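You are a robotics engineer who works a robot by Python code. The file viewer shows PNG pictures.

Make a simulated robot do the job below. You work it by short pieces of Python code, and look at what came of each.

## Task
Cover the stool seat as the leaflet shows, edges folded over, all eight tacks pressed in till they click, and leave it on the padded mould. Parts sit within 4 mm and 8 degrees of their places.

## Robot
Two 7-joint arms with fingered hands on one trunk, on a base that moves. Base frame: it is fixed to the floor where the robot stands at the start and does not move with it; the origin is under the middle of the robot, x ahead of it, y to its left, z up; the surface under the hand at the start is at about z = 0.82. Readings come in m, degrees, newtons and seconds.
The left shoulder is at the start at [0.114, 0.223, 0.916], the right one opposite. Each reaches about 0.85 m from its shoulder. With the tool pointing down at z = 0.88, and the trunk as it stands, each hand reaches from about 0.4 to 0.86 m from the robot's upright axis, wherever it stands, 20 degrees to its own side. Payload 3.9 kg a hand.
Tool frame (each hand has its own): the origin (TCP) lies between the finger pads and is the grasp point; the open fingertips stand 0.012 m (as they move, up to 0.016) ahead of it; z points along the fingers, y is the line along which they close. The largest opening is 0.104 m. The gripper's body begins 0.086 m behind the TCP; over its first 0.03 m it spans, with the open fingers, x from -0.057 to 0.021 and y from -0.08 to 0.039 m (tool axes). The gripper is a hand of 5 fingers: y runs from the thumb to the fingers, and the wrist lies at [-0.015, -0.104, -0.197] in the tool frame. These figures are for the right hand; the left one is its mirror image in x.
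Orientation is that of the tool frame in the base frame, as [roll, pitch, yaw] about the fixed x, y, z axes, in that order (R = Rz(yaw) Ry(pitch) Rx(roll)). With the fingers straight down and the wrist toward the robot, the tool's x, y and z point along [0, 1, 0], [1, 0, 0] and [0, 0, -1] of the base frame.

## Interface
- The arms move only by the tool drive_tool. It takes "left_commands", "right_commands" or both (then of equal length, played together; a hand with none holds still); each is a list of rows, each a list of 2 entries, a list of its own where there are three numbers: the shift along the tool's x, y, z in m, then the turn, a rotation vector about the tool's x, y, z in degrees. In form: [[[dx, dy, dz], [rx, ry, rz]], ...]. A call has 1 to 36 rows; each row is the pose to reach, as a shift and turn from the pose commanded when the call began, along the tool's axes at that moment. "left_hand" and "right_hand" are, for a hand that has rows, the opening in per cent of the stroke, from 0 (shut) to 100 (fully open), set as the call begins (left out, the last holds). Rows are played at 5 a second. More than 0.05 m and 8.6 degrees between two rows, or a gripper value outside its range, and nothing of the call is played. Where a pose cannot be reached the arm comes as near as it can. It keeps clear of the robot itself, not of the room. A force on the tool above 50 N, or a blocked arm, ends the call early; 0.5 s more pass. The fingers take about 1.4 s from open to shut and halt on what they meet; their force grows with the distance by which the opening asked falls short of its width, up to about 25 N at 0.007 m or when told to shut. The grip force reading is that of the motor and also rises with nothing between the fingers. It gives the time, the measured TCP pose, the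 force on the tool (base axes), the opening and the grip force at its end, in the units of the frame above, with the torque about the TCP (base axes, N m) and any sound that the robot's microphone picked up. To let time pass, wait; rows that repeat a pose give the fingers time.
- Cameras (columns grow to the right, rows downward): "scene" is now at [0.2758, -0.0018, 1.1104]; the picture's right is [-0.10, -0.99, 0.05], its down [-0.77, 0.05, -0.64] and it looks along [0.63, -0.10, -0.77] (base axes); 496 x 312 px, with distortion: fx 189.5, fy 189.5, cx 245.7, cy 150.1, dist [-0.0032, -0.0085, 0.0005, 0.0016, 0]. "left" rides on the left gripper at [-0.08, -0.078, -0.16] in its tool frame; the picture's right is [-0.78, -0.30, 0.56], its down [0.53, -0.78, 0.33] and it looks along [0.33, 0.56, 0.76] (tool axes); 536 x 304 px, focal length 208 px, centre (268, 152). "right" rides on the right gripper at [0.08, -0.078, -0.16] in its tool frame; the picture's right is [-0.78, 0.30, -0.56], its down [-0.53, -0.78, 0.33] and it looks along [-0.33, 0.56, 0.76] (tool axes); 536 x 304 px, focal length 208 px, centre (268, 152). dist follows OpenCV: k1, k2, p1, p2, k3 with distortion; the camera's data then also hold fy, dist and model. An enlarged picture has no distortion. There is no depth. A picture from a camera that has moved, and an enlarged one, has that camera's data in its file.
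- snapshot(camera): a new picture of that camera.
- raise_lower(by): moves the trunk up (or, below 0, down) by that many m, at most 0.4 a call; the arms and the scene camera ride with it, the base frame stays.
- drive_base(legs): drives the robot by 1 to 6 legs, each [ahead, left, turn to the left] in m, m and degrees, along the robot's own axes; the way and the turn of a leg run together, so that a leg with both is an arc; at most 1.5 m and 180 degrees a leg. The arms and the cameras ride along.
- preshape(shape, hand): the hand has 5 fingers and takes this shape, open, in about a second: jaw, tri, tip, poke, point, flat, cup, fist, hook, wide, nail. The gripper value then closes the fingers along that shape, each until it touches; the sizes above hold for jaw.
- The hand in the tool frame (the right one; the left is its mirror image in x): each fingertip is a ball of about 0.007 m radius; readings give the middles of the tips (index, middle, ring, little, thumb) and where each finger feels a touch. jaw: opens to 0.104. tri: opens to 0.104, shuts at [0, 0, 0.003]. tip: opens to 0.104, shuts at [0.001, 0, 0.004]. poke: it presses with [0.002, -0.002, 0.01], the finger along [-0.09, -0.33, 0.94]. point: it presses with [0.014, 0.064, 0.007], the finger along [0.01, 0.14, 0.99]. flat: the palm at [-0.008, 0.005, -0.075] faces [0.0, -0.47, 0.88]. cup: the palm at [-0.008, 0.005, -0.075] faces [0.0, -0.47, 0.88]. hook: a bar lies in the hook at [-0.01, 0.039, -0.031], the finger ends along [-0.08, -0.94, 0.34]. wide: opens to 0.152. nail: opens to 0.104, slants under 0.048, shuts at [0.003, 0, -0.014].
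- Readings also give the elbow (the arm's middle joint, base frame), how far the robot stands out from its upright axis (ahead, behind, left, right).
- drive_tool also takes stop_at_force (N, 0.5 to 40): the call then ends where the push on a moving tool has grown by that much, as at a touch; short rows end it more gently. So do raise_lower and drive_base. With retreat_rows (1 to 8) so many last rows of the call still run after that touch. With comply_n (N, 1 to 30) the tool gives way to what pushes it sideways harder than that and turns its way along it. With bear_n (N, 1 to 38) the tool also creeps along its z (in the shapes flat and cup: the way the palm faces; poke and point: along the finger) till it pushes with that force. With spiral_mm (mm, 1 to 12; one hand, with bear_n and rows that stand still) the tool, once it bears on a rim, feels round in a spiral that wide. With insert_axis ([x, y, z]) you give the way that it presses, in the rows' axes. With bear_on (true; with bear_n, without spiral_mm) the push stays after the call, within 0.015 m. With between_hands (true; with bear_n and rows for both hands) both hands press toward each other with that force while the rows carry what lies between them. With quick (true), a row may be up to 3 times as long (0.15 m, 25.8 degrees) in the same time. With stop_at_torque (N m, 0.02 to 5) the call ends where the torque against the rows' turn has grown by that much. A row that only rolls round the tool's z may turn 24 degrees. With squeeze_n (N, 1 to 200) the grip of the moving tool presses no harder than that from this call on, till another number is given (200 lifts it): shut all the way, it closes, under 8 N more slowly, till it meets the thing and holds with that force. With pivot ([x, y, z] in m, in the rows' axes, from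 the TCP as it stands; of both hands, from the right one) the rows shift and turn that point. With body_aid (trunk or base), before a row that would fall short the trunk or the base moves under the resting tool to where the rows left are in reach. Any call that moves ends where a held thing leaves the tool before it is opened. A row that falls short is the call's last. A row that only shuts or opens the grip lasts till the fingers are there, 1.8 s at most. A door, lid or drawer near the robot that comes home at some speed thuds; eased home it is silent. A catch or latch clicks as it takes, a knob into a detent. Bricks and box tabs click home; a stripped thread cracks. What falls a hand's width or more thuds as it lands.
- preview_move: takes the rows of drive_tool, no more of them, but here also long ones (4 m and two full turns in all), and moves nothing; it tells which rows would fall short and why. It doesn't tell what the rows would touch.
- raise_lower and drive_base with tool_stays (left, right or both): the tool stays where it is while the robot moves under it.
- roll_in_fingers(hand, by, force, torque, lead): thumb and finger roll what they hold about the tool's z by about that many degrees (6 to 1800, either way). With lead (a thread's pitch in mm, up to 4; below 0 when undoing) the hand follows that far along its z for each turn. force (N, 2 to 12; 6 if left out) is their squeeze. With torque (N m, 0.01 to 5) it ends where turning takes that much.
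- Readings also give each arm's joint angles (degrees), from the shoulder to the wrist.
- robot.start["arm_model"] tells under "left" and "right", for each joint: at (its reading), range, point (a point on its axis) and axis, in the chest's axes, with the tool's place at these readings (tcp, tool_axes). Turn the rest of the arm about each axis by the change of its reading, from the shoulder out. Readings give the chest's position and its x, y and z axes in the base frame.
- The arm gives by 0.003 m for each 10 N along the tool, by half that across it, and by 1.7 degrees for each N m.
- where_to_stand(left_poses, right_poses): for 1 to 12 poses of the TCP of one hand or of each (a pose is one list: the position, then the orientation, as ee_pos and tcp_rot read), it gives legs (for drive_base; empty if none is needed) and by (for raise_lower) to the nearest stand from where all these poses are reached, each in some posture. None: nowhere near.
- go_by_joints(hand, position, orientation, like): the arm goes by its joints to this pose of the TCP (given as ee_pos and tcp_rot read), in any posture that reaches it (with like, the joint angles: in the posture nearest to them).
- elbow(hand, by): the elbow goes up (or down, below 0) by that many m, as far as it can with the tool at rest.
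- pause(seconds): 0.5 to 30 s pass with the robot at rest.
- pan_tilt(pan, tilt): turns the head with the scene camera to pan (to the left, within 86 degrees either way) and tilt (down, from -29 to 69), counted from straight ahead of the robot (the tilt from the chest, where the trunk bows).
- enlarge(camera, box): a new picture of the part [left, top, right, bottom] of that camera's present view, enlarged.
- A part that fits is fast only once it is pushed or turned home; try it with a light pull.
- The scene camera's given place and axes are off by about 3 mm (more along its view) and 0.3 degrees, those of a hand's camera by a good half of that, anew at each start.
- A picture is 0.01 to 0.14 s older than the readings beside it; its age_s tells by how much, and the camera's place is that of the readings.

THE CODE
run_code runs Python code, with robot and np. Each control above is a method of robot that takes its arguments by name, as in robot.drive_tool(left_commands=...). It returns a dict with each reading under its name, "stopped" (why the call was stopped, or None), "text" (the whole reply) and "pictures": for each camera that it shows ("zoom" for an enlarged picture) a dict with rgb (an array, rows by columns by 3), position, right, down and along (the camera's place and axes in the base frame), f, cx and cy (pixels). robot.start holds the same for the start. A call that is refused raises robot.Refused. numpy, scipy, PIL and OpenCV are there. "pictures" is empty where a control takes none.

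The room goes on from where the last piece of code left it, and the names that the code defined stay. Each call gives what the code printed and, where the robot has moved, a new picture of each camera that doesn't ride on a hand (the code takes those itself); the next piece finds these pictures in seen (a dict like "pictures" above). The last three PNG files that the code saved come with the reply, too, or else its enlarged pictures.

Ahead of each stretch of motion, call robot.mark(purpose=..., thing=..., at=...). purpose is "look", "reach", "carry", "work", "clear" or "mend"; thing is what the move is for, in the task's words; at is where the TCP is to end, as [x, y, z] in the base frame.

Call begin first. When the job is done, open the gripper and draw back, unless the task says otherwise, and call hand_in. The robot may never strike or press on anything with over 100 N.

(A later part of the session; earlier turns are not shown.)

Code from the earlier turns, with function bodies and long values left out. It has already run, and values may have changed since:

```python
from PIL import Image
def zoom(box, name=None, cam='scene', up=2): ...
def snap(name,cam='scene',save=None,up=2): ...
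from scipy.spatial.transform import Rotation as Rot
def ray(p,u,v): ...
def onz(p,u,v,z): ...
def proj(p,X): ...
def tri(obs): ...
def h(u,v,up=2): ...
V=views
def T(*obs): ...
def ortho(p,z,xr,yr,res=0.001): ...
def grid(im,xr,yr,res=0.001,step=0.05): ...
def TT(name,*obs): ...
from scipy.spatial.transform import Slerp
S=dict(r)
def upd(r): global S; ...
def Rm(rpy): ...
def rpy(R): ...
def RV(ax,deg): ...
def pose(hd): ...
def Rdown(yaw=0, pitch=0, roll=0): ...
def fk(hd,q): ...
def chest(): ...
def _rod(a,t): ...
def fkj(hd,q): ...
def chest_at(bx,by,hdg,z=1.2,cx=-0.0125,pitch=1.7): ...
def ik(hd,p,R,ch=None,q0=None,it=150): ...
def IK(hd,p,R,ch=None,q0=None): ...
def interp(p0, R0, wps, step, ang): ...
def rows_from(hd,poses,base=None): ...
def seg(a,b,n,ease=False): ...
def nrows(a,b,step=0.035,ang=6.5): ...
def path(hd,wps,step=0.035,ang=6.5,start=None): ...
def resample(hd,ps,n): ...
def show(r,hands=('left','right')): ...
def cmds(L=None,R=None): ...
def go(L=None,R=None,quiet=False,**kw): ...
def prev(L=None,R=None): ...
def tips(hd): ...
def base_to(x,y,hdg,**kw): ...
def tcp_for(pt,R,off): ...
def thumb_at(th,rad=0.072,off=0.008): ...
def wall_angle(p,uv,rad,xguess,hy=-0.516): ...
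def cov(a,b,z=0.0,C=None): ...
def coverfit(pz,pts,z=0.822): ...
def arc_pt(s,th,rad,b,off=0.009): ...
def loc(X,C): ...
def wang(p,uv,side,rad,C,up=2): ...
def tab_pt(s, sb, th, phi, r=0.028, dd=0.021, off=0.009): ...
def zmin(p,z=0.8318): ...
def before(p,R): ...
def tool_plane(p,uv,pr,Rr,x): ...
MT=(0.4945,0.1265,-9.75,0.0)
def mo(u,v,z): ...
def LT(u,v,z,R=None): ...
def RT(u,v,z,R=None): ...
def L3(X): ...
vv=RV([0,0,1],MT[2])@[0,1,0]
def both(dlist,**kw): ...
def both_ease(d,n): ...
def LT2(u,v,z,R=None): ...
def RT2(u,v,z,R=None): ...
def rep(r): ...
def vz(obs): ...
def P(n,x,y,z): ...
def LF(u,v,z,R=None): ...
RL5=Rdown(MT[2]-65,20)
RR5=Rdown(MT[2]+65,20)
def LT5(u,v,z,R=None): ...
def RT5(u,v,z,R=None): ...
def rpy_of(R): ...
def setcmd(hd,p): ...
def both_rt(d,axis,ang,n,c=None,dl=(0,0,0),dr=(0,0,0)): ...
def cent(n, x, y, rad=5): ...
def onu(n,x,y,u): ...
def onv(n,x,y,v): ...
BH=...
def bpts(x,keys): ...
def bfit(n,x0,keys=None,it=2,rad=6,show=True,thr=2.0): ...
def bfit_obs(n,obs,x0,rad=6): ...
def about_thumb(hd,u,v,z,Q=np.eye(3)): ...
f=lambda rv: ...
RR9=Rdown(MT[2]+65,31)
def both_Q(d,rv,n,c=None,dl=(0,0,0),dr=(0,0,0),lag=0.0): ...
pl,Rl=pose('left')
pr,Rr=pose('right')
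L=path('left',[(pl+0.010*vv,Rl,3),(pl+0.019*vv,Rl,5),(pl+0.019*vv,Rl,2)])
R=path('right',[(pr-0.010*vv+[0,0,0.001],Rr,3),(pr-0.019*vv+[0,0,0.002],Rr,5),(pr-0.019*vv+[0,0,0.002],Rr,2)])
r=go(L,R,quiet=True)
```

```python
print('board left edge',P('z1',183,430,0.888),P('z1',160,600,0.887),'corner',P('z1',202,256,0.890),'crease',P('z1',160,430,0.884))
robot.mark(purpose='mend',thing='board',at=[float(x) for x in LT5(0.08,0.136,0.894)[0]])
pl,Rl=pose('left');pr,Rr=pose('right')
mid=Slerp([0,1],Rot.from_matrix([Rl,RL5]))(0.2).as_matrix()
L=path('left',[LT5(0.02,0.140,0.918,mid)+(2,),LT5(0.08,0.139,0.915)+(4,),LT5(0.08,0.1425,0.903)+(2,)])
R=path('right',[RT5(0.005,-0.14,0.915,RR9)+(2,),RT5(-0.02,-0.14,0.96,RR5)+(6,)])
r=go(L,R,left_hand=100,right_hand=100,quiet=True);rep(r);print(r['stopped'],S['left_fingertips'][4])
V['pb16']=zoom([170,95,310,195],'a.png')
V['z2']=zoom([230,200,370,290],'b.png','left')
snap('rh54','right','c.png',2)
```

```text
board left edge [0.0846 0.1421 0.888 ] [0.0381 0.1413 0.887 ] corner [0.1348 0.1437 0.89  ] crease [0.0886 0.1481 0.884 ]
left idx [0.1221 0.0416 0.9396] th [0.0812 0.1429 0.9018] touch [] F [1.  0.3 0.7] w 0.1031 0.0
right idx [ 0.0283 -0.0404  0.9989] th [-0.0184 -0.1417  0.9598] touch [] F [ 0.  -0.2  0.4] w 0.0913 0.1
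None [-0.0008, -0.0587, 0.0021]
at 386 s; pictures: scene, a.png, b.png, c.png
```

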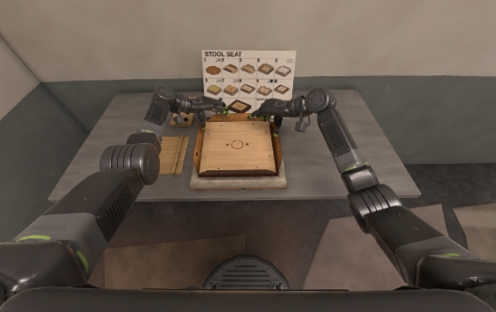

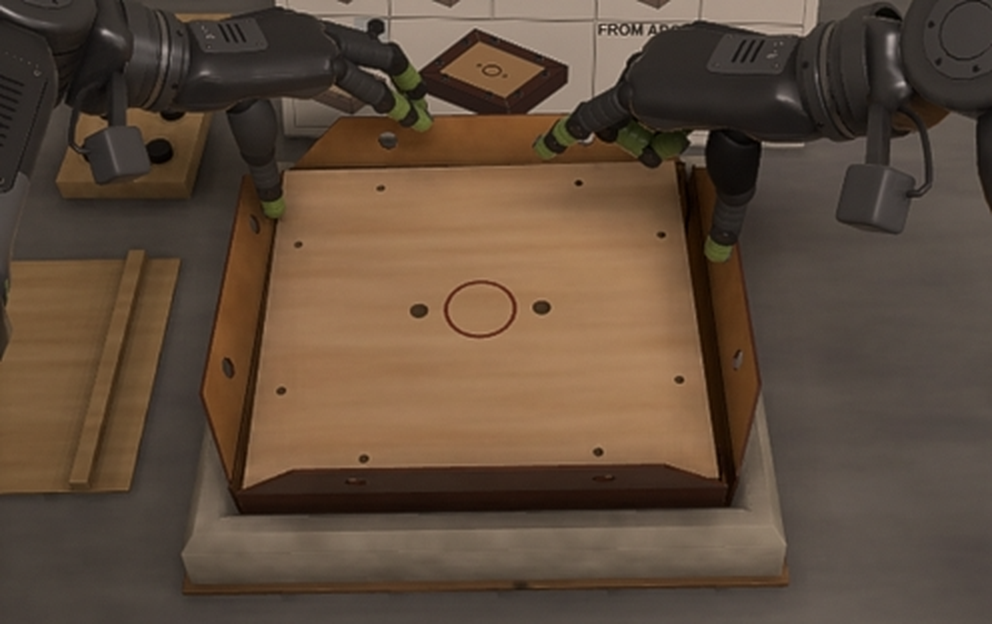

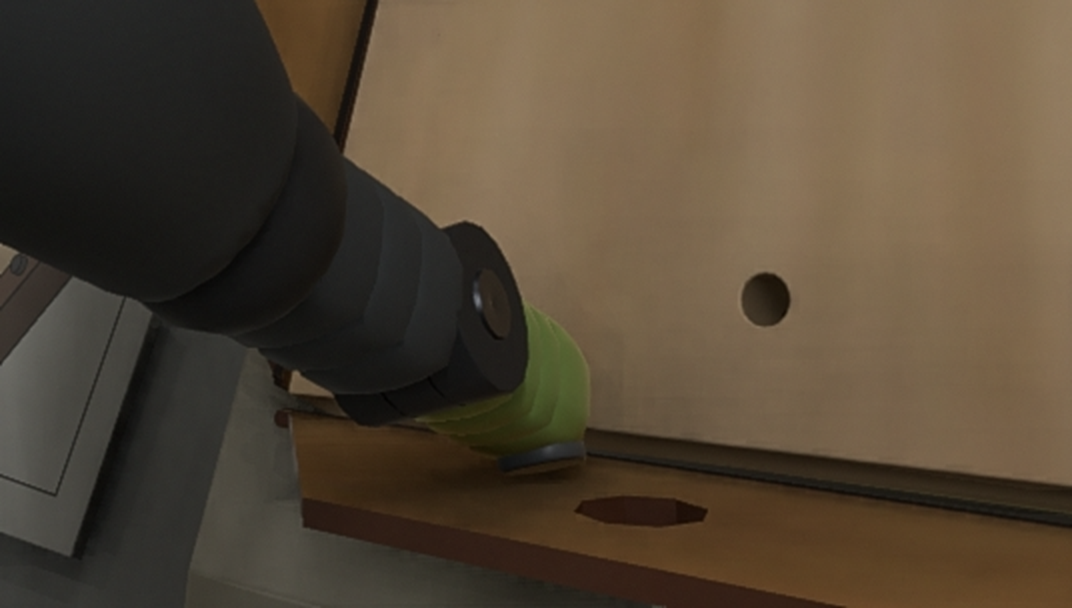

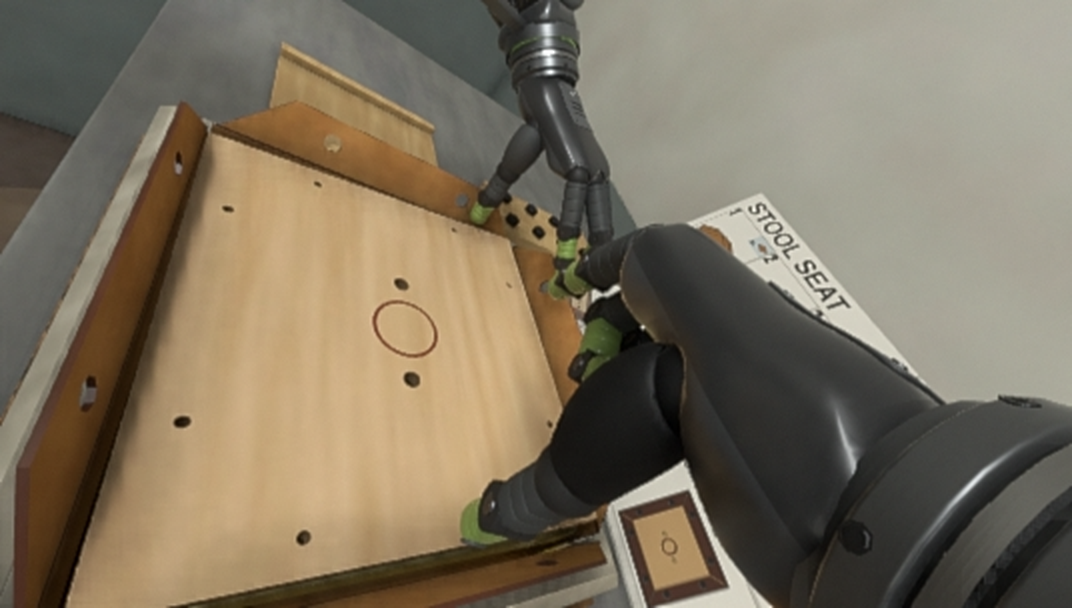

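```python
setcmd('left',LT5(0.08,0.1425,0.903))
L=path('left',[LT5(0.08,0.1425,0.8955)+(2,),LT5(0.08,0.140,0.894)+(1,),LT5(0.08,0.132,0.893)+(4,),LT5(0.08,0.132,0.893)+(2,)])
r=go(L,None,quiet=True);rep(r);print(r['stopped'],[l for l in r['text'].split('\n') if 'sound' in l or 'heard' in l],S['left_fingertips'][4])
V['pb17']=zoom([170,95,310,195],'a.png')
V['z2']=zoom([230,200,370,290],'b.png','left')
snap('rh55','right','c.png',2)
```

```text
left idx [0.1201 0.0324 0.9303] th [0.0804 0.1372 0.8925] touch [array([0.0757, 0.1395, 0.8871])] F [1.4 4.5 2.1] w 0.1031 0.1
right idx [ 0.0287 -0.0401  0.999 ] th [-0.018  -0.1414  0.9599] touch [] F [-0.2 -0.1  0.3] w 0.0913 0.0
None [] [0.0014, -0.0612, 0.002]
at 391 s; pictures: scene, a.png, b.png, c.png
```

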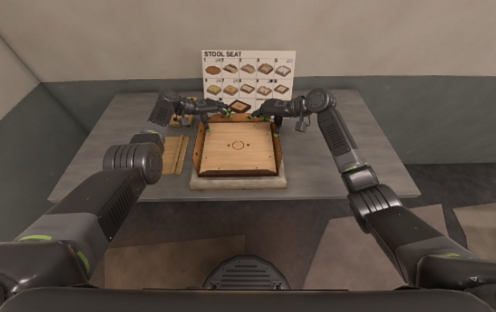

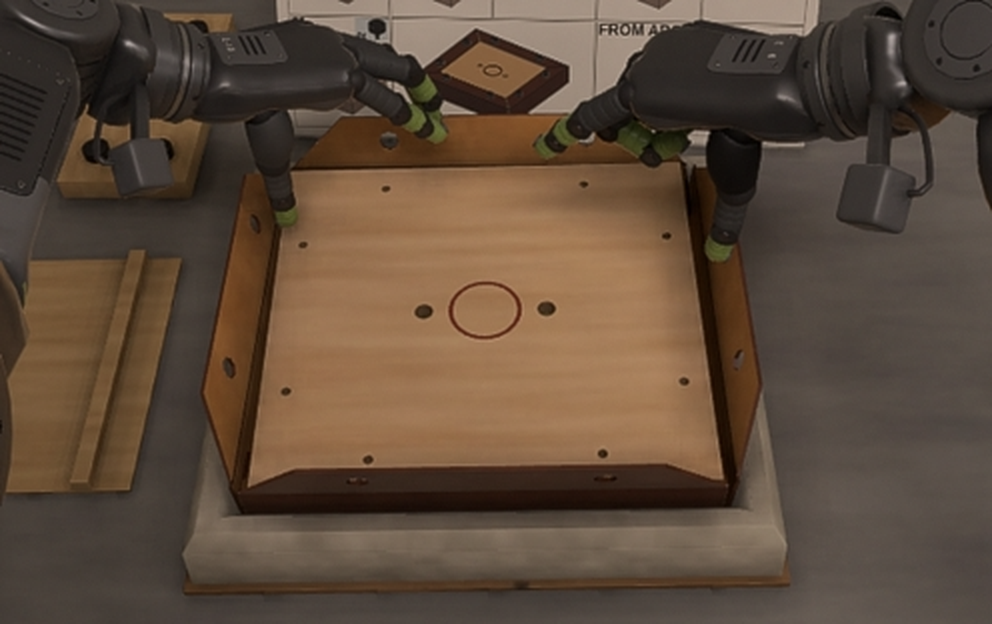

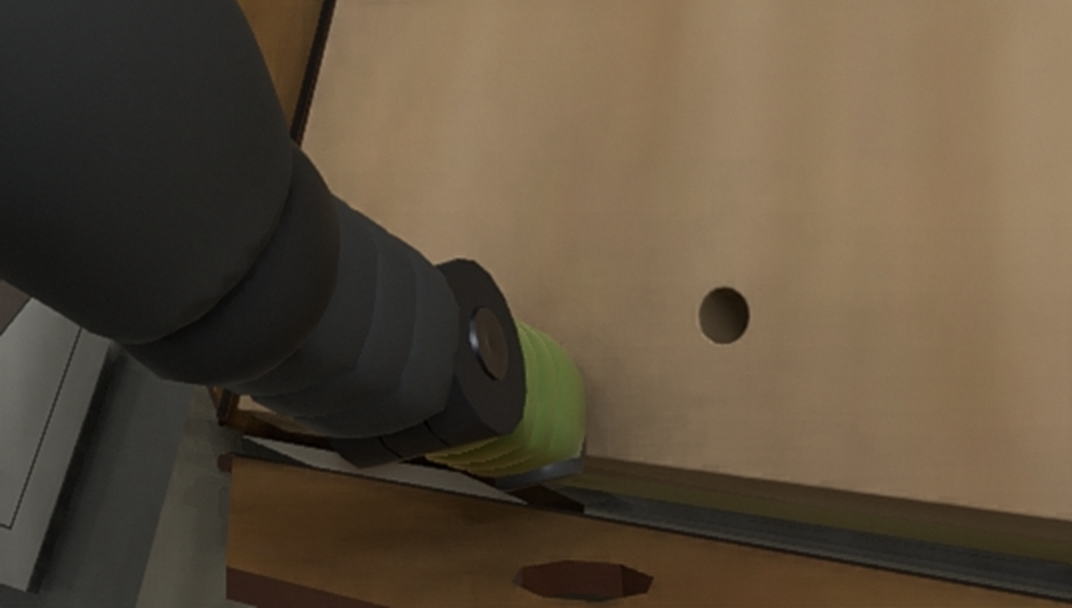

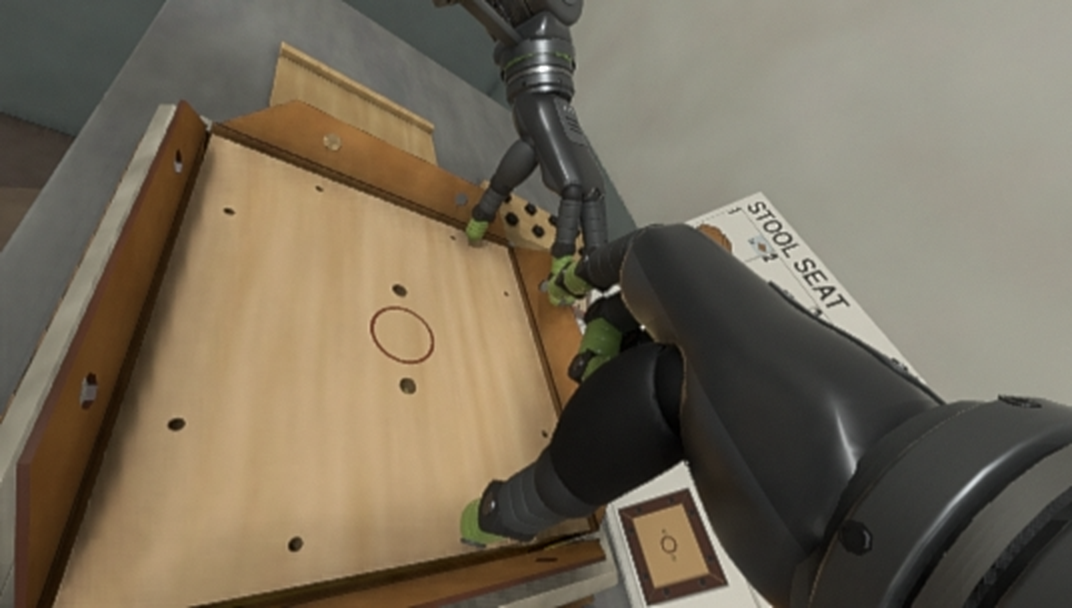

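```python
x=bfit_obs('pb16',{'NR':(598,452),'LN':(281,391),'LF':(298,244),'RN':(679,379),'RF':(661,234),'FL':(381,188),'FR':(578,183),'VL':(419,310),'VR':(541,307)},[0,0,0.885,0,-4,0],4)
x=bfit_obs('pb17',{'NR':(603,453),'LN':(286,391),'LF':(303,244),'RN':(684,381),'RF':(667,236),'FL':(386,188),'FR':(584,184),'VL':(424,311),'VR':(546,308)},[0,0,0.885,0,-4,0],4)
V['z1']=zoom([240,250,310,290],'a.png','left')
V['z2']=zoom([252,112,284,140],'b.png')
V['z3']=zoom([250,200,330,290],'c.png','right')
```

```text
pb16 [0.0034 0.0008 0.8892] roll,pitch,yaw [ 0.09 -2.82  0.97] res [0.5 0.3 0.4 0.2 0.1 0.1 0.2 0.1 0.2]
pb17 [ 0.0025 -0.0017  0.8891] roll,pitch,yaw [ 0.03 -2.88  0.75] res [0.5 0.2 0.2 0.2 0.1 0.1 0.  0.1 0.1]
at 394 s; pictures: a.png, b.png, c.png
```

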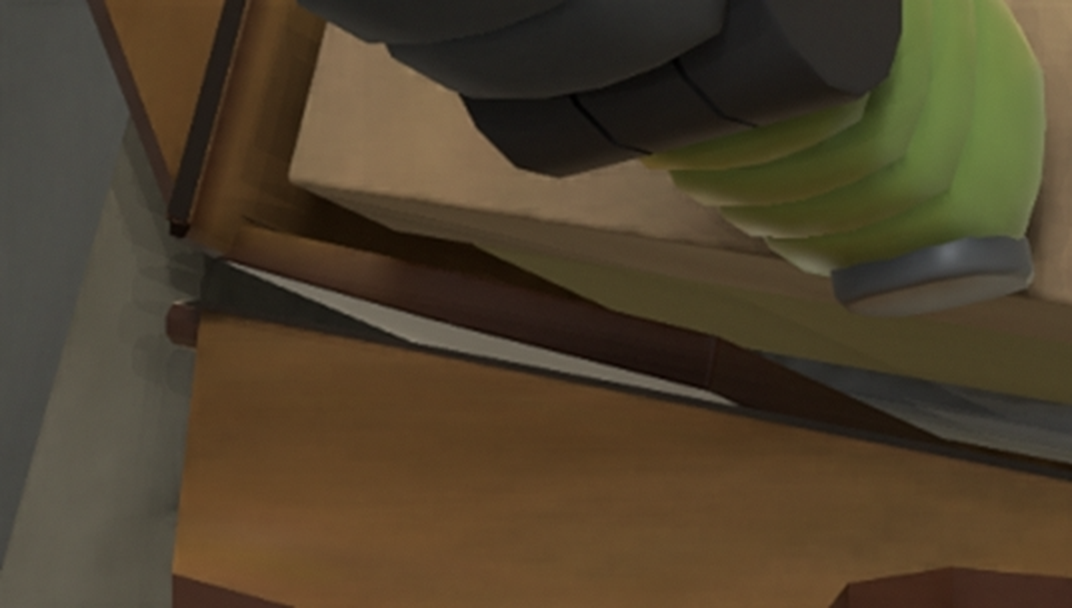

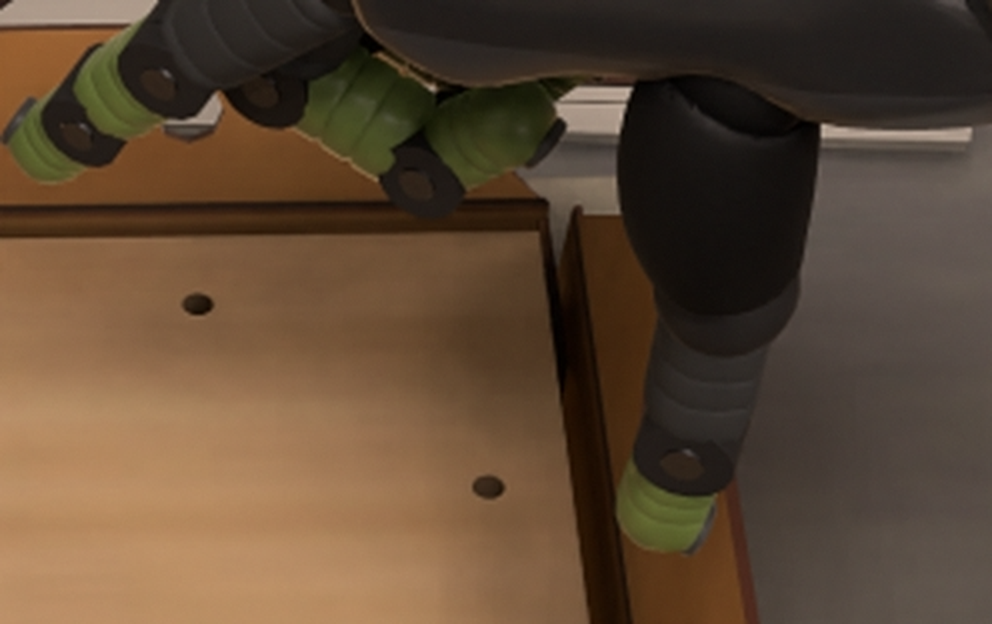

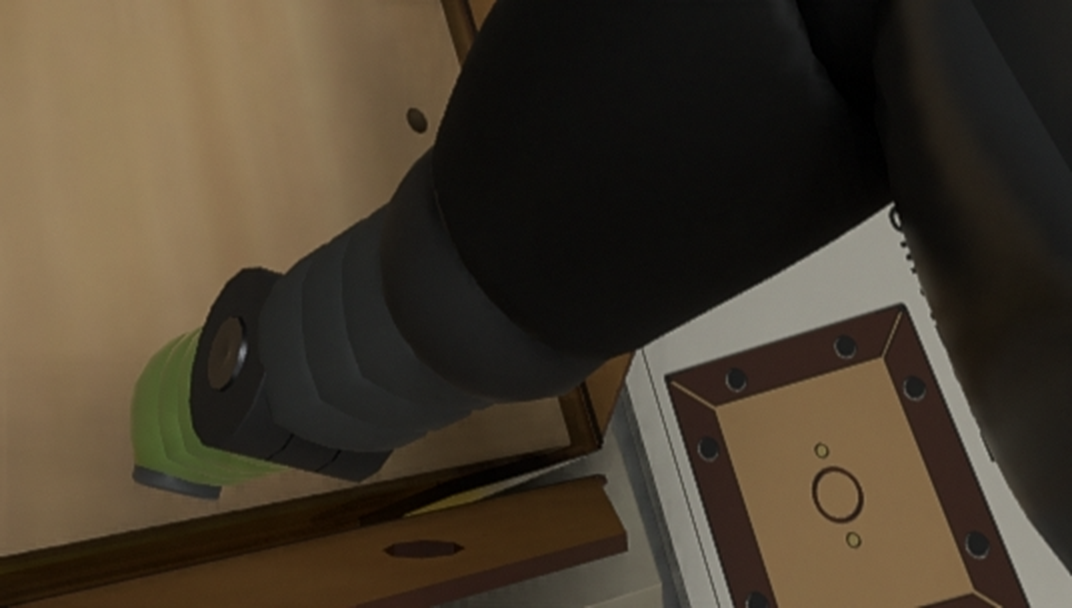

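```python
snap('lh56','left','b.png',2);snap('rh56','right','c.png',2)
V['pb18']=zoom([170,95,310,195],'a.png')
x=bfit('pb18',[0.0025,-0.0017,0.8891,0.03,-2.88,0.75],keys=['NR','LN','RN','VL','VR','LF','RF','FL','FR'],rad=4)
xb=[0.0,-0.0015,0.885,0,-1.5,0.7]
for n in ('lh56','rh56'):
    print(n,dict(zip(BH,(proj(V[n],bpts(xb,list(BH)))*2+0.5).round(0).tolist())))
```

```text
pb18 [ 0.0033 -0.0034  0.8849] roll,pitch,yaw [ 0.01 -1.09 -0.07] res {'NR': np.float64(0.5), 'LN': np.float64(0.3), 'RN': np.float64(0.2), 'VL': np.float64(0.0), 'VR': np.float64(0.1), 'LF': np.float64(0.4), 'RF': np.float64(0.2), 'FL': np.float64(0.1), 'FR': np.float64(0.1)}
lh56 {'NL': [1478.0, 276.0], 'NR': [1097.0, 10.0], 'FL': [575.0, 387.0], 'FR': [611.0, 212.0], 'LN': [1228.0, 549.0], 'LF': [655.0, 504.0], 'RN': [897.0, 33.0], 'RF': [681.0, 137.0], 'VL': [811.0, 293.0], 'VR': [789.0, 173.0]}
rh56 {'NL': [228.0, 213.0], 'NR': [179.0, 427.0], 'FL': [507.0, 289.0], 'FR': [547.0, 430.0], 'LN': [317.0, 187.0], 'LF': [454.0, 234.0], 'RN': [298.0, 546.0], 'RF': [512.0, 513.0], 'VL': [400.0, 288.0], 'VR': [409.0, 384.0]}
at 397 s; pictures: b.png, c.png, a.png
```

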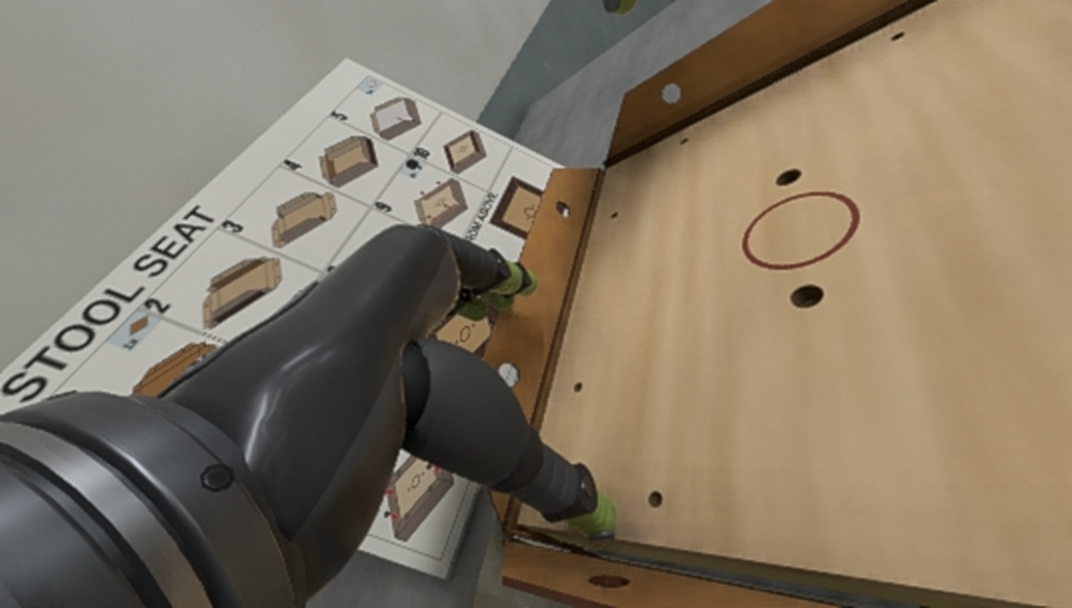

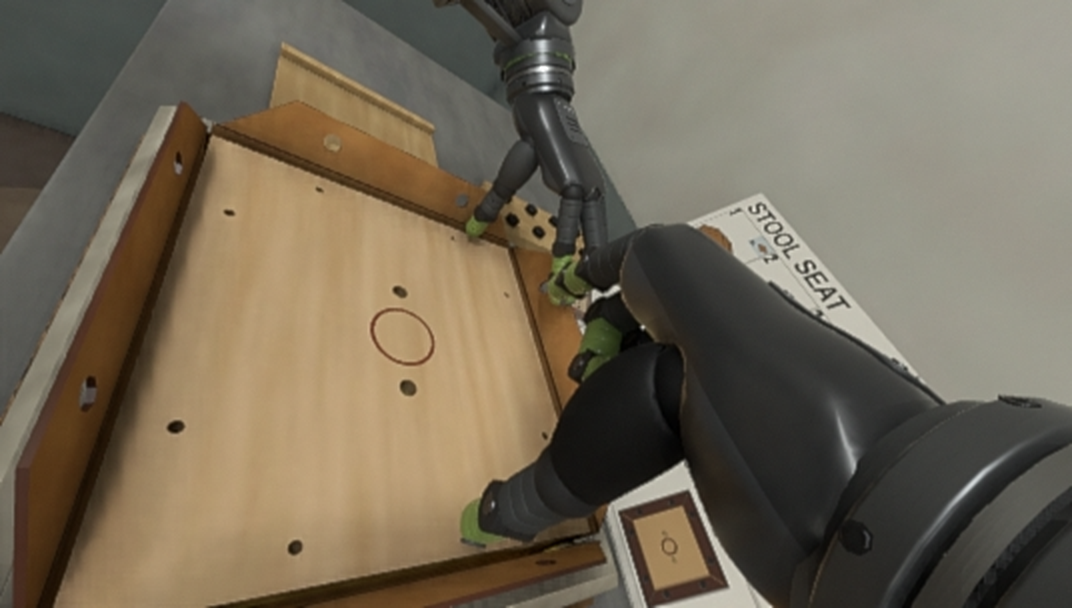

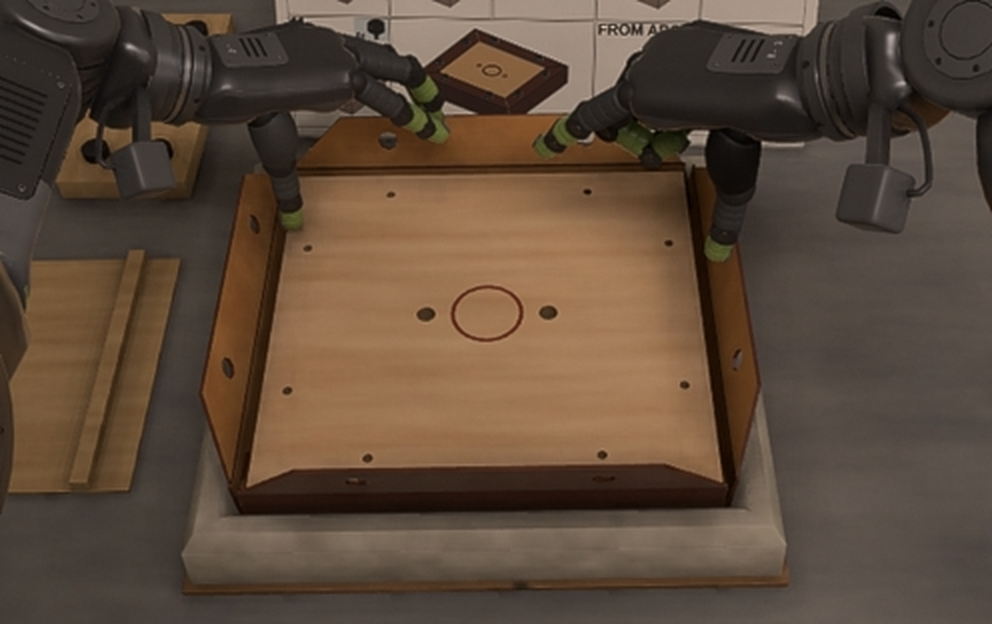

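```python
o={'VL':((807,296),(400,291),(426,314)),'VR':((789,177),(408,387),(548,312)),'FL':((578,387),(507,295),(391,194)),'FR':((615,215),(545,436),(587,191)),'LF':((656,499),(453,238),(307,248)),'RN':((897,36),(295,547),(685,385))}
for k,q in o.items():
    a=tri([(V[n],*cent(n,*qq,rad=8 if k[0]=='V' else 3)) for n,qq in zip(('lh56','rh56'),q)]);print(k,np.round(L3(a[0]),4),a[1])
print('near holes',P('pb18',355,481,0.905),P('pb18',603,478,0.905),'far hole',P('pb18',388,141,0.905))
for nm,ob in (('far flap L hole',[('lh56',508,374,2),('rh56',547,287,2)]),('far flap R hole',[('lh56',563,209,2),('pb18',584,137,2)]),('left flap F',[('lh56',609,581,2),('rh56',462,200,2)]),('right flap F',[('lh56',671,93,2),('rh56',545,562,2)]),('near L',[('rh56',178,162,2),('pb18',355,481,2)]),('near R',[('rh56',88,393,2),('pb18',603,478,2)])):
    a=T(*ob);print(nm,np.round(L3(a[0]),4),a[1])
V['z1']=zoom([245,92,285,122],'a.png','right')
V['z2']=zoom([170,95,210,130],'b.png')
V['z3']=zoom([210,48,300,110],'c.png')
```

```text
VL [0.0009 0.0378 0.8824] [0.0005, 0.0005]
VR [ 0.0011 -0.042   0.882 ] [0.0004, 0.0004]
FL [0.1097 0.0672 0.8834] [0.0002, 0.0002]
FR [ 0.1145 -0.0757  0.8824] [0.0025, 0.0025]
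LF [0.0586 0.121  0.8883] [0.0013, 0.0013]
RN [-0.0585 -0.126   0.8816] [0.0005, 0.0005]
near holes [-0.1359  0.0691  0.905 ] [-0.1364 -0.0715  0.905 ] far hole [0.1483 0.0683 0.905 ]
far flap L hole [0.1414 0.0679 0.9072] [0.0009, 0.0009]
far flap R hole [ 0.1432 -0.072   0.9072] [0.0026, 0.0026]
left flap F [0.0601 0.1521 0.9069] [0.0002, 0.0002]
right flap F [ 0.0613 -0.1553  0.906 ] [0.0004, 0.0004]
near L [-0.1373  0.0686  0.9067] [0.0003, 0.0003]
near R [-0.1372 -0.0713  0.9064] [0.0001, 0.0001]
at 399 s; pictures: a.png, b.png, c.png
```

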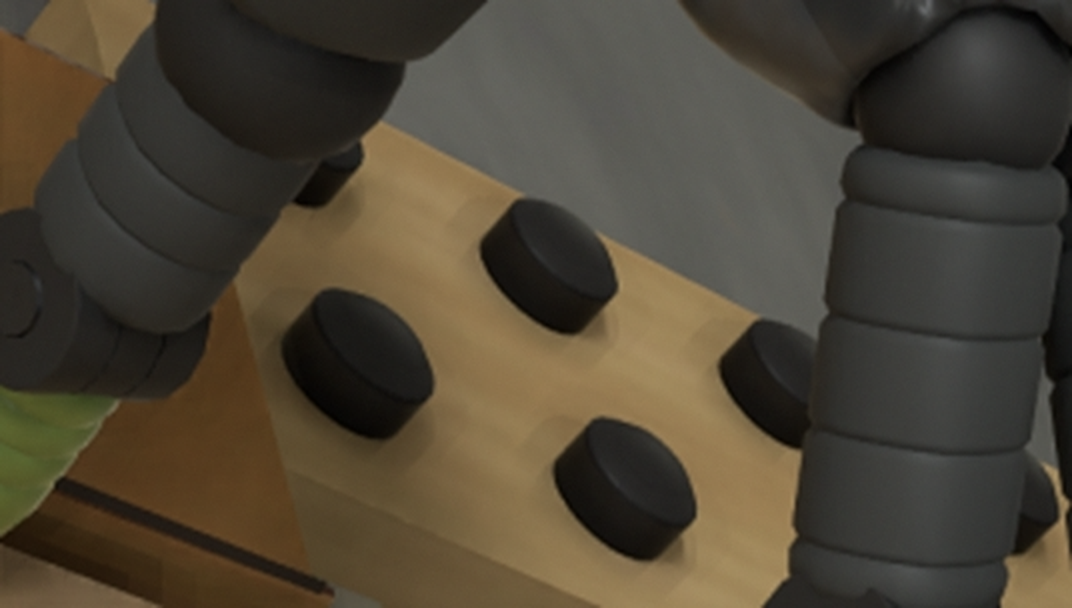

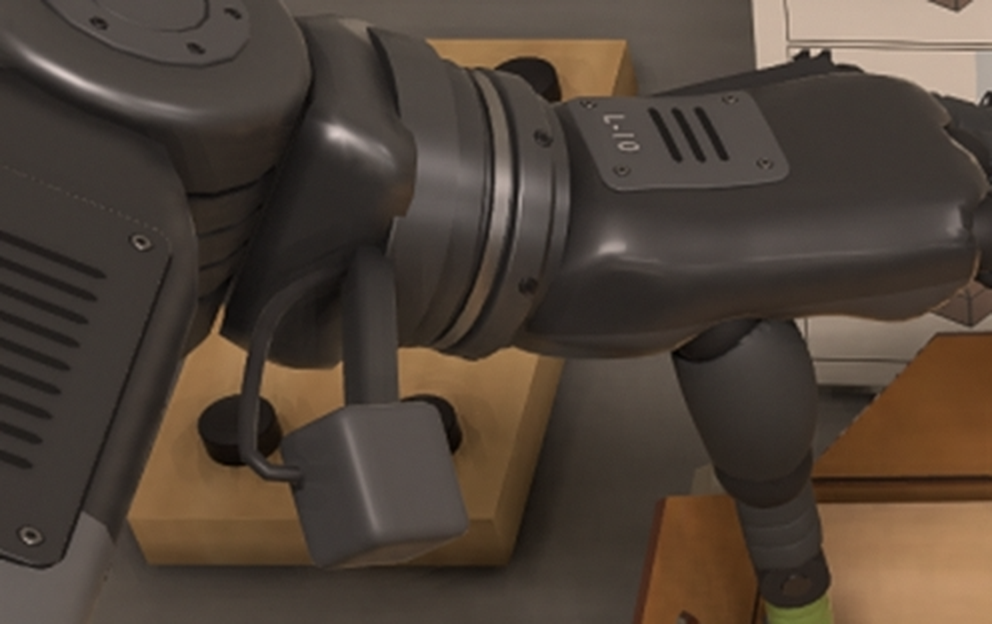

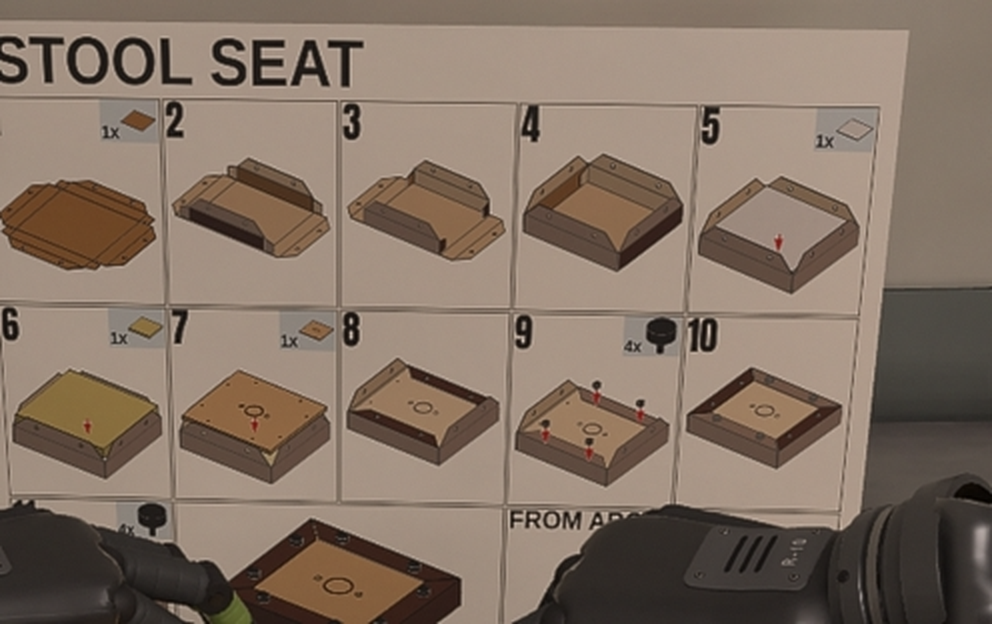

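```python
V['z1']=zoom([268,77,282,87],'a.png')
im=Image.fromarray(V['lh45']['rgb']).crop((145,78,265,128)).resize((1200,500),Image.BICUBIC);im.save('b.png')
im=Image.fromarray(V['pb9']['rgb']).crop((265,0,345,70)).resize((800,700),Image.BICUBIC);im.save('c.png')
```

```text
at 401 s; pictures: a.png, b.png, c.png
```

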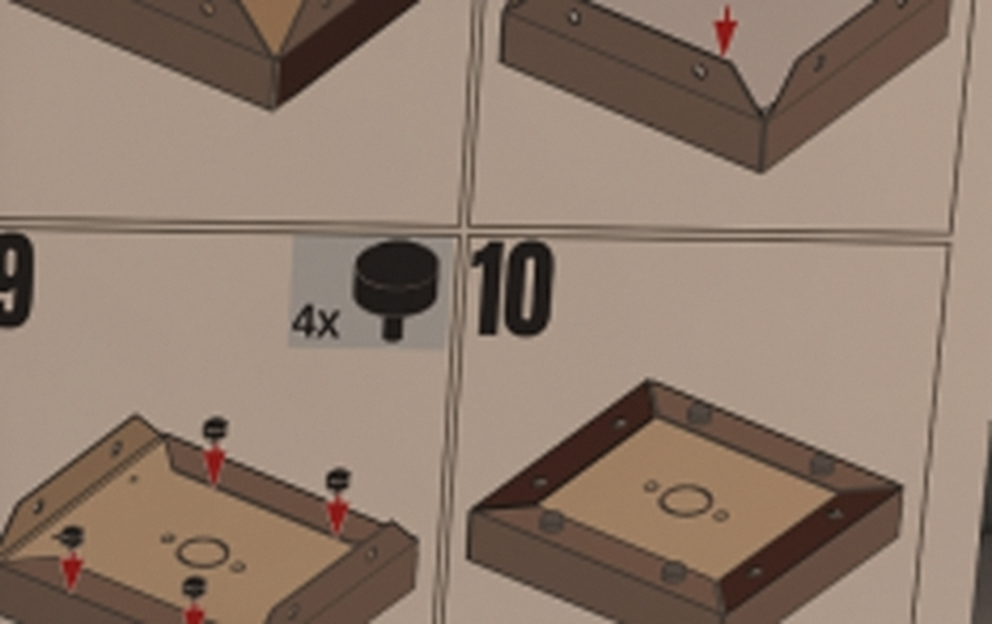

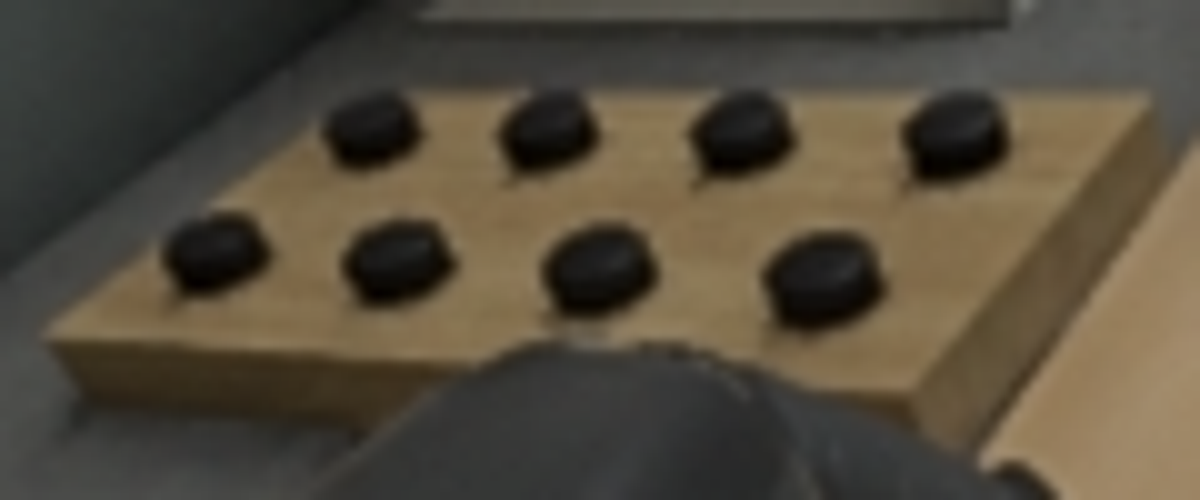

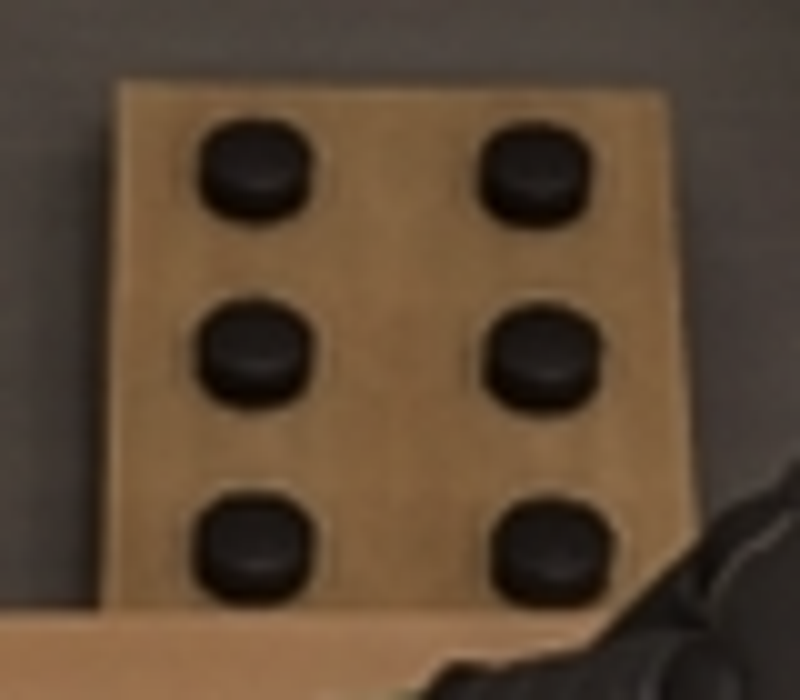

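```python
def blob(n,x,y,rad):
    im=V[n]['rgb'].astype(float).max(2);cx,cy=h(x,y)
    for it in range(3):
        x0,y0=int(round(cx)),int(round(cy));xs=np.arange(max(x0-rad,0),min(x0+rad+1,im.shape[1]));ys=np.arange(max(y0-rad,0),min(y0+rad+1,im.shape[0]))
        w=im[np.ix_(ys,xs)];bg=np.percentile(w,85);lo=np.percentile(w,8);d=np.clip((bg*0.8-w)/(bg*0.8-max(lo*1.6,bg*0.42)),0,1)
        cx=(d.sum(0)@xs)/d.sum();cy=(d.sum(1)@ys)/d.sum()
    return np.array([cx,cy])
tk={'R0':((584,144),(481,183)),'R1':((582,102),(438,182)),'R2':((581,63),(400,181)),'R3':((579,27),(364,181)),'L0':((522,143),(455,212)),'L1':((522,101),(410,210)),'L2':((522,62),(369,208)),'L3':((522,26),(333,206))}
for k,(a,b) in tk.items():
    qa=blob('pb1',*a,9);qb=blob('lh45',*b,8);t=tri([(V['pb1'],*qa),(V['lh45'],*qb)])
    print(k,np.round(L3(t[0]),4),t[1],np.round(L3(onz(V['pb1'],*qa,0.8475)),4),np.round(L3(onz(V['lh45'],*qb,0.8475)),4))
```

```text
R0 [0.1996 0.2589 0.8513] [0.0002, 0.0002] [0.204  0.2583 0.8475] [0.2042 0.2518 0.8475]
R1 [0.2492 0.2526 0.8524] [0.0009, 0.0009] [0.2535 0.2518 0.8475] [0.2591 0.2416 0.8475]
R2 [0.2926 0.2561 0.8571] [0.0002, 0.0002] [0.3043 0.2546 0.8475] [0.3123 0.2361 0.8475]
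R3 [0.3429 0.256  0.8611] [0.0021, 0.0021] [0.3576 0.2535 0.8475] [0.3812 0.2245 0.8475]
L0 [0.2047 0.3076 0.8448] [0.0022, 0.0022] [0.205  0.3079 0.8475] [0.1975 0.3142 0.8475]
L1 [0.261  0.3055 0.8382] [0.0039, 0.0039] [0.256  0.3066 0.8475] [0.2395 0.3232 0.8475]
L2 [0.3056 0.3046 0.8449] [0.0026, 0.0026] [0.3064 0.3053 0.8475] [0.2953 0.311  0.8475]
L3 [0.3525 0.3044 0.8531] [0.0012, 0.0012] [0.358  0.3036 0.8475] [0.3683 0.2939 0.8475]
at 401 s; pictures: none, as the robot has not moved
```

```python
import time
t0=time.time()
holes={k:(0.001+BH[k][0],-0.002+BH[k][1]) for k in ('FL','FR','NL','NR','LF','LN','RF','RN')}
tgt={'T0':(0.20,0.257,0.85),'T3':(0.353,0.304,0.85),'NL':(*holes['NL'],0.895),'NR':(*holes['NR'],0.895),'FR':(*holes['FR'],0.895),'LN':(*holes['LN'],0.895),'RN':(*holes['RN'],0.895)}
for bu,bv,cz in ((-0.45,0.05,1.12),(-0.42,0.05,1.12),(-0.45,0.05,1.05),(-0.42,0.05,1.18),(-0.40,0.05,1.12)):
    b=mo(bu,bv,0);ch=chest_at(b[0],b[1],MT[2],cz,cx=-0.025)
    out=[]
    for k,X in tgt.items():
        res=[]
        for yw in (0,-25,-50):
            o=ik('left',mo(*X),Rdown(MT[2]+yw),ch,[55,30,-65,80,70,-55,0]);res.append('%d'%o['marg'] if o['err']<0.002 else 'x%d'%(o['err']*1000))
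        out.append(k+':'+'/'.join(res))
    print(bu,bv,cz,out,round(time.time()-t0))
```

```text
-0.45 0.05 1.12 ['T0:50/53/44', 'T3:x79/x100/x134', 'NL:14/11/14', 'NR:17/26/31', 'FR:16/22/24', 'LN:16/16/21', 'RN:10/19/24'] 2
-0.42 0.05 1.12 ['T0:48/55/50', 'T3:x43/x65/x102', 'NL:9/6/9', 'NR:14/24/26', 'FR:18/25/27', 'LN:11/10/15', 'RN:9/18/24'] 4
-0.45 0.05 1.05 ['T0:46/50/44', 'T3:x73/x93/x129', 'NL:14/12/15', 'NR:18/27/31', 'FR:16/22/24', 'LN:17/16/21', 'RN:11/19/24'] 6
-0.42 0.05 1.18 ['T0:53/56/52', 'T3:x56/x78/x112', 'NL:12/9/11', 'NR:15/25/28', 'FR:18/24/26', 'LN:13/13/17', 'RN:10/18/24'] 8
-0.4 0.05 1.12 ['T0:47/55/51', 'T3:x20/x42/x80', 'NL:6/3/5', 'NR:12/22/23', 'FR:19/26/29', 'LN:7/6/11', 'RN:8/17/24'] 10
at 401 s; pictures: none, as the robot has not moved
```

```python
t0=time.time()
tgt={'T0':(0.20,0.257,0.85),'T3':(0.353,0.304,0.85),'T3r':(0.353,0.254,0.85),'NL':(*holes['NL'],0.895),'NR':(*holes['NR'],0.895),'FR':(*holes['FR'],0.895),'LN':(*holes['LN'],0.895),'RF':(*holes['RF'],0.895)}
rt={'N':(-0.10,-0.02,0.895),'F':(0.104,-0.02,0.895),'L':(0,0.112,0.895),'R':(0,-0.116,0.895)}
for bu,bv,hd_,cz in ((-0.43,0.15,-15,1.12),(-0.43,0.20,-20,1.12),(-0.45,0.2,-25,1.12),(-0.42,0.15,-10,1.1),(-0.42,0.25,-20,1.12),(-0.44,0.10,-20,1.12)):
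    b=mo(bu,bv,0);ch=chest_at(b[0],b[1],MT[2]+hd_,cz,cx=-0.025)
    out=[]
    for k,X in tgt.items():
        res=[]
        for yw in (0,-25,-50):
            o=ik('left',mo(*X),Rdown(MT[2]+yw),ch,[55,30,-65,80,70,-55,0]);res.append('%d'%o['marg'] if o['err']<0.002 else 'x%d'%(o['err']*1000))
        out.append(k+':'+'/'.join(res))
    for k,X in rt.items():
        res=[]
        for yw in (20,50):
            o=ik('right',mo(*X),Rdown(MT[2]+yw,15),ch,[55,30,-65,80,70,-55,0]);res.append('%d'%o['marg'] if o['err']<0.002 else 'x%d'%(o['err']*1000))
        out.append(k+':'+'/'.join(res))
    print(bu,bv,hd_,cz,' '.join(out),round(time.time()-t0))
```

```text
-0.43 0.15 -15 1.12 T0:42/53/55 T3:28/x2/x40 T3r:21/x5/x40 NL:18/12/12 NR:11/20/29 FR:18/26/29 LN:15/11/12 RF:8/17/22 N:3/15 F:47/50 L:27/35 R:27/44 3
-0.43 0.2 -20 1.12 T0:39/51/56 T3:38/30/x19 T3r:31/24/x23 NL:22/18/16 NR:8/17/25 FR:14/23/27 LN:20/15/15 RF:3/13/19 N:9/23 F:52/46 L:28/39 R:36/49 5
-0.45 0.2 -25 1.12 T0:40/52/57 T3:38/29/x22 T3r:31/24/x24 NL:21/17/15 NR:15/24/32 FR:21/29/33 LN:19/14/14 RF:10/20/25 N:16/31 F:42/35 L:36/42 R:45/47 8
-0.42 0.15 -10 1.1 T0:41/51/53 T3:19/x12/x47 T3r:5/x15/x48 NL:20/14/13 NR:7/16/24 FR:12/19/23 LN:17/13/14 RF:2/11/16 N:x43/9 F:40/54 L:21/28 R:21/37 11
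-0.42 0.25 -20 1.12 T0:36/49/55 T3:38/33/x12 T3r:28/24/x20 NL:19/27/24 NR:0/9/17 FR:x2/12/17 LN:23/22/21 RF:x143/0/7 N:10/26 F:54/49 L:25/37 R:40/45 14
-0.44 0.1 -20 1.12 T0:45/54/56 T3:36/19/x35 T3r:35/22/x31 NL:7/2/3 NR:22/27/24 FR:30/40/45 LN:5/3/6 RF:25/33/37 N:9/19 F:40/38 L:31/36 R:31/46 17
at 401 s; pictures: none, as the robot has not moved
```

```python
B2=mo(-0.445,0.18,0);H2=MT[2]-23
def before(p,R,dz=0.15):
    bx,by,bh=S['robot x, y, heading'];Q=RV([0,0,1],bh-H2)
    return (np.array([bx,by,0])+Q@(np.array(p)-B2)+[0,0,dz],Q@R)
RP=Rdown(MT[2]-20);RH=Rdown(MT[2]+35,19)
robot.mark(purpose='clear',thing='board',at=[float(x) for x in before(mo(0.17,0.26,0.95),RP)[0]])
setcmd('left',LT5(0.08,0.132,0.893))
pl,Rl=pose('left');pr,Rr=pose('right')
L=path('left',[(pl+[0,0,0.045],Rl,2),before(mo(0.17,0.26,0.95),RP)+(9,)])
R=path('right',[(pr+[0,0,0.02],Rr,2),before(mo(0.12,-0.02,0.97),RH)+(9,)])
prev(L,R)
r=go(L,R,quiet=True);print(r['stopped'],S['left_joint angles'],S['right_joint angles'])
V['pb19']=zoom([170,95,310,195],'a.png')
r=upd(robot.preshape(shape='poke',hand='right'));print(S['right_fingertips'],S['right_width'])
r=upd(robot.preshape(shape='tri',hand='left'));print(S['left_fingertips'],S['left_width'])
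snap('lh57','left','b.png',2);snap('rh57','right','c.png',2)
```

```text
every row is in reach
left fingertips at the last pose, as now bent (base frame): [[0.595, 0.399, 1.093], [0.599, 0.415, 1.093], [0.603, 0.432, 1.097], [0.603, 0.447, 1.116], [0.481, 0.42, 1.095]]
right fingertips at the last pose, as now bent (base frame): [[0.586, 0.167, 1.137], [0.543, 0.106, 1.163], [0.551, 0.091, 1.17], [0.557, 0.081, 1.176], [0.511, 0.084, 1.1]]
None [44.1, 24.3, -3.0, 97.1, 23.6, -102.9, 7.8] [62.1, 6.3, -35.5, 70.5, 59.4, -67.8, -21.3]
[[0.0019, 0.0027, 0.0037], [-0.0091, -0.0027, -0.0416], [-0.0257, -0.0066, -0.0521], [-0.0397, -0.0102, -0.0562], [0.0112, -0.0011, -0.0389]] 0.0
[[-0.0079, 0.0585, 0.003], [0.0087, 0.0595, 0.0042], [0.0257, -0.0066, -0.0498], [0.0374, -0.0088, -0.056], [0.0007, -0.059, 0.0025]] 0.0985
at 408 s; pictures: scene, a.png, b.png, c.png
```

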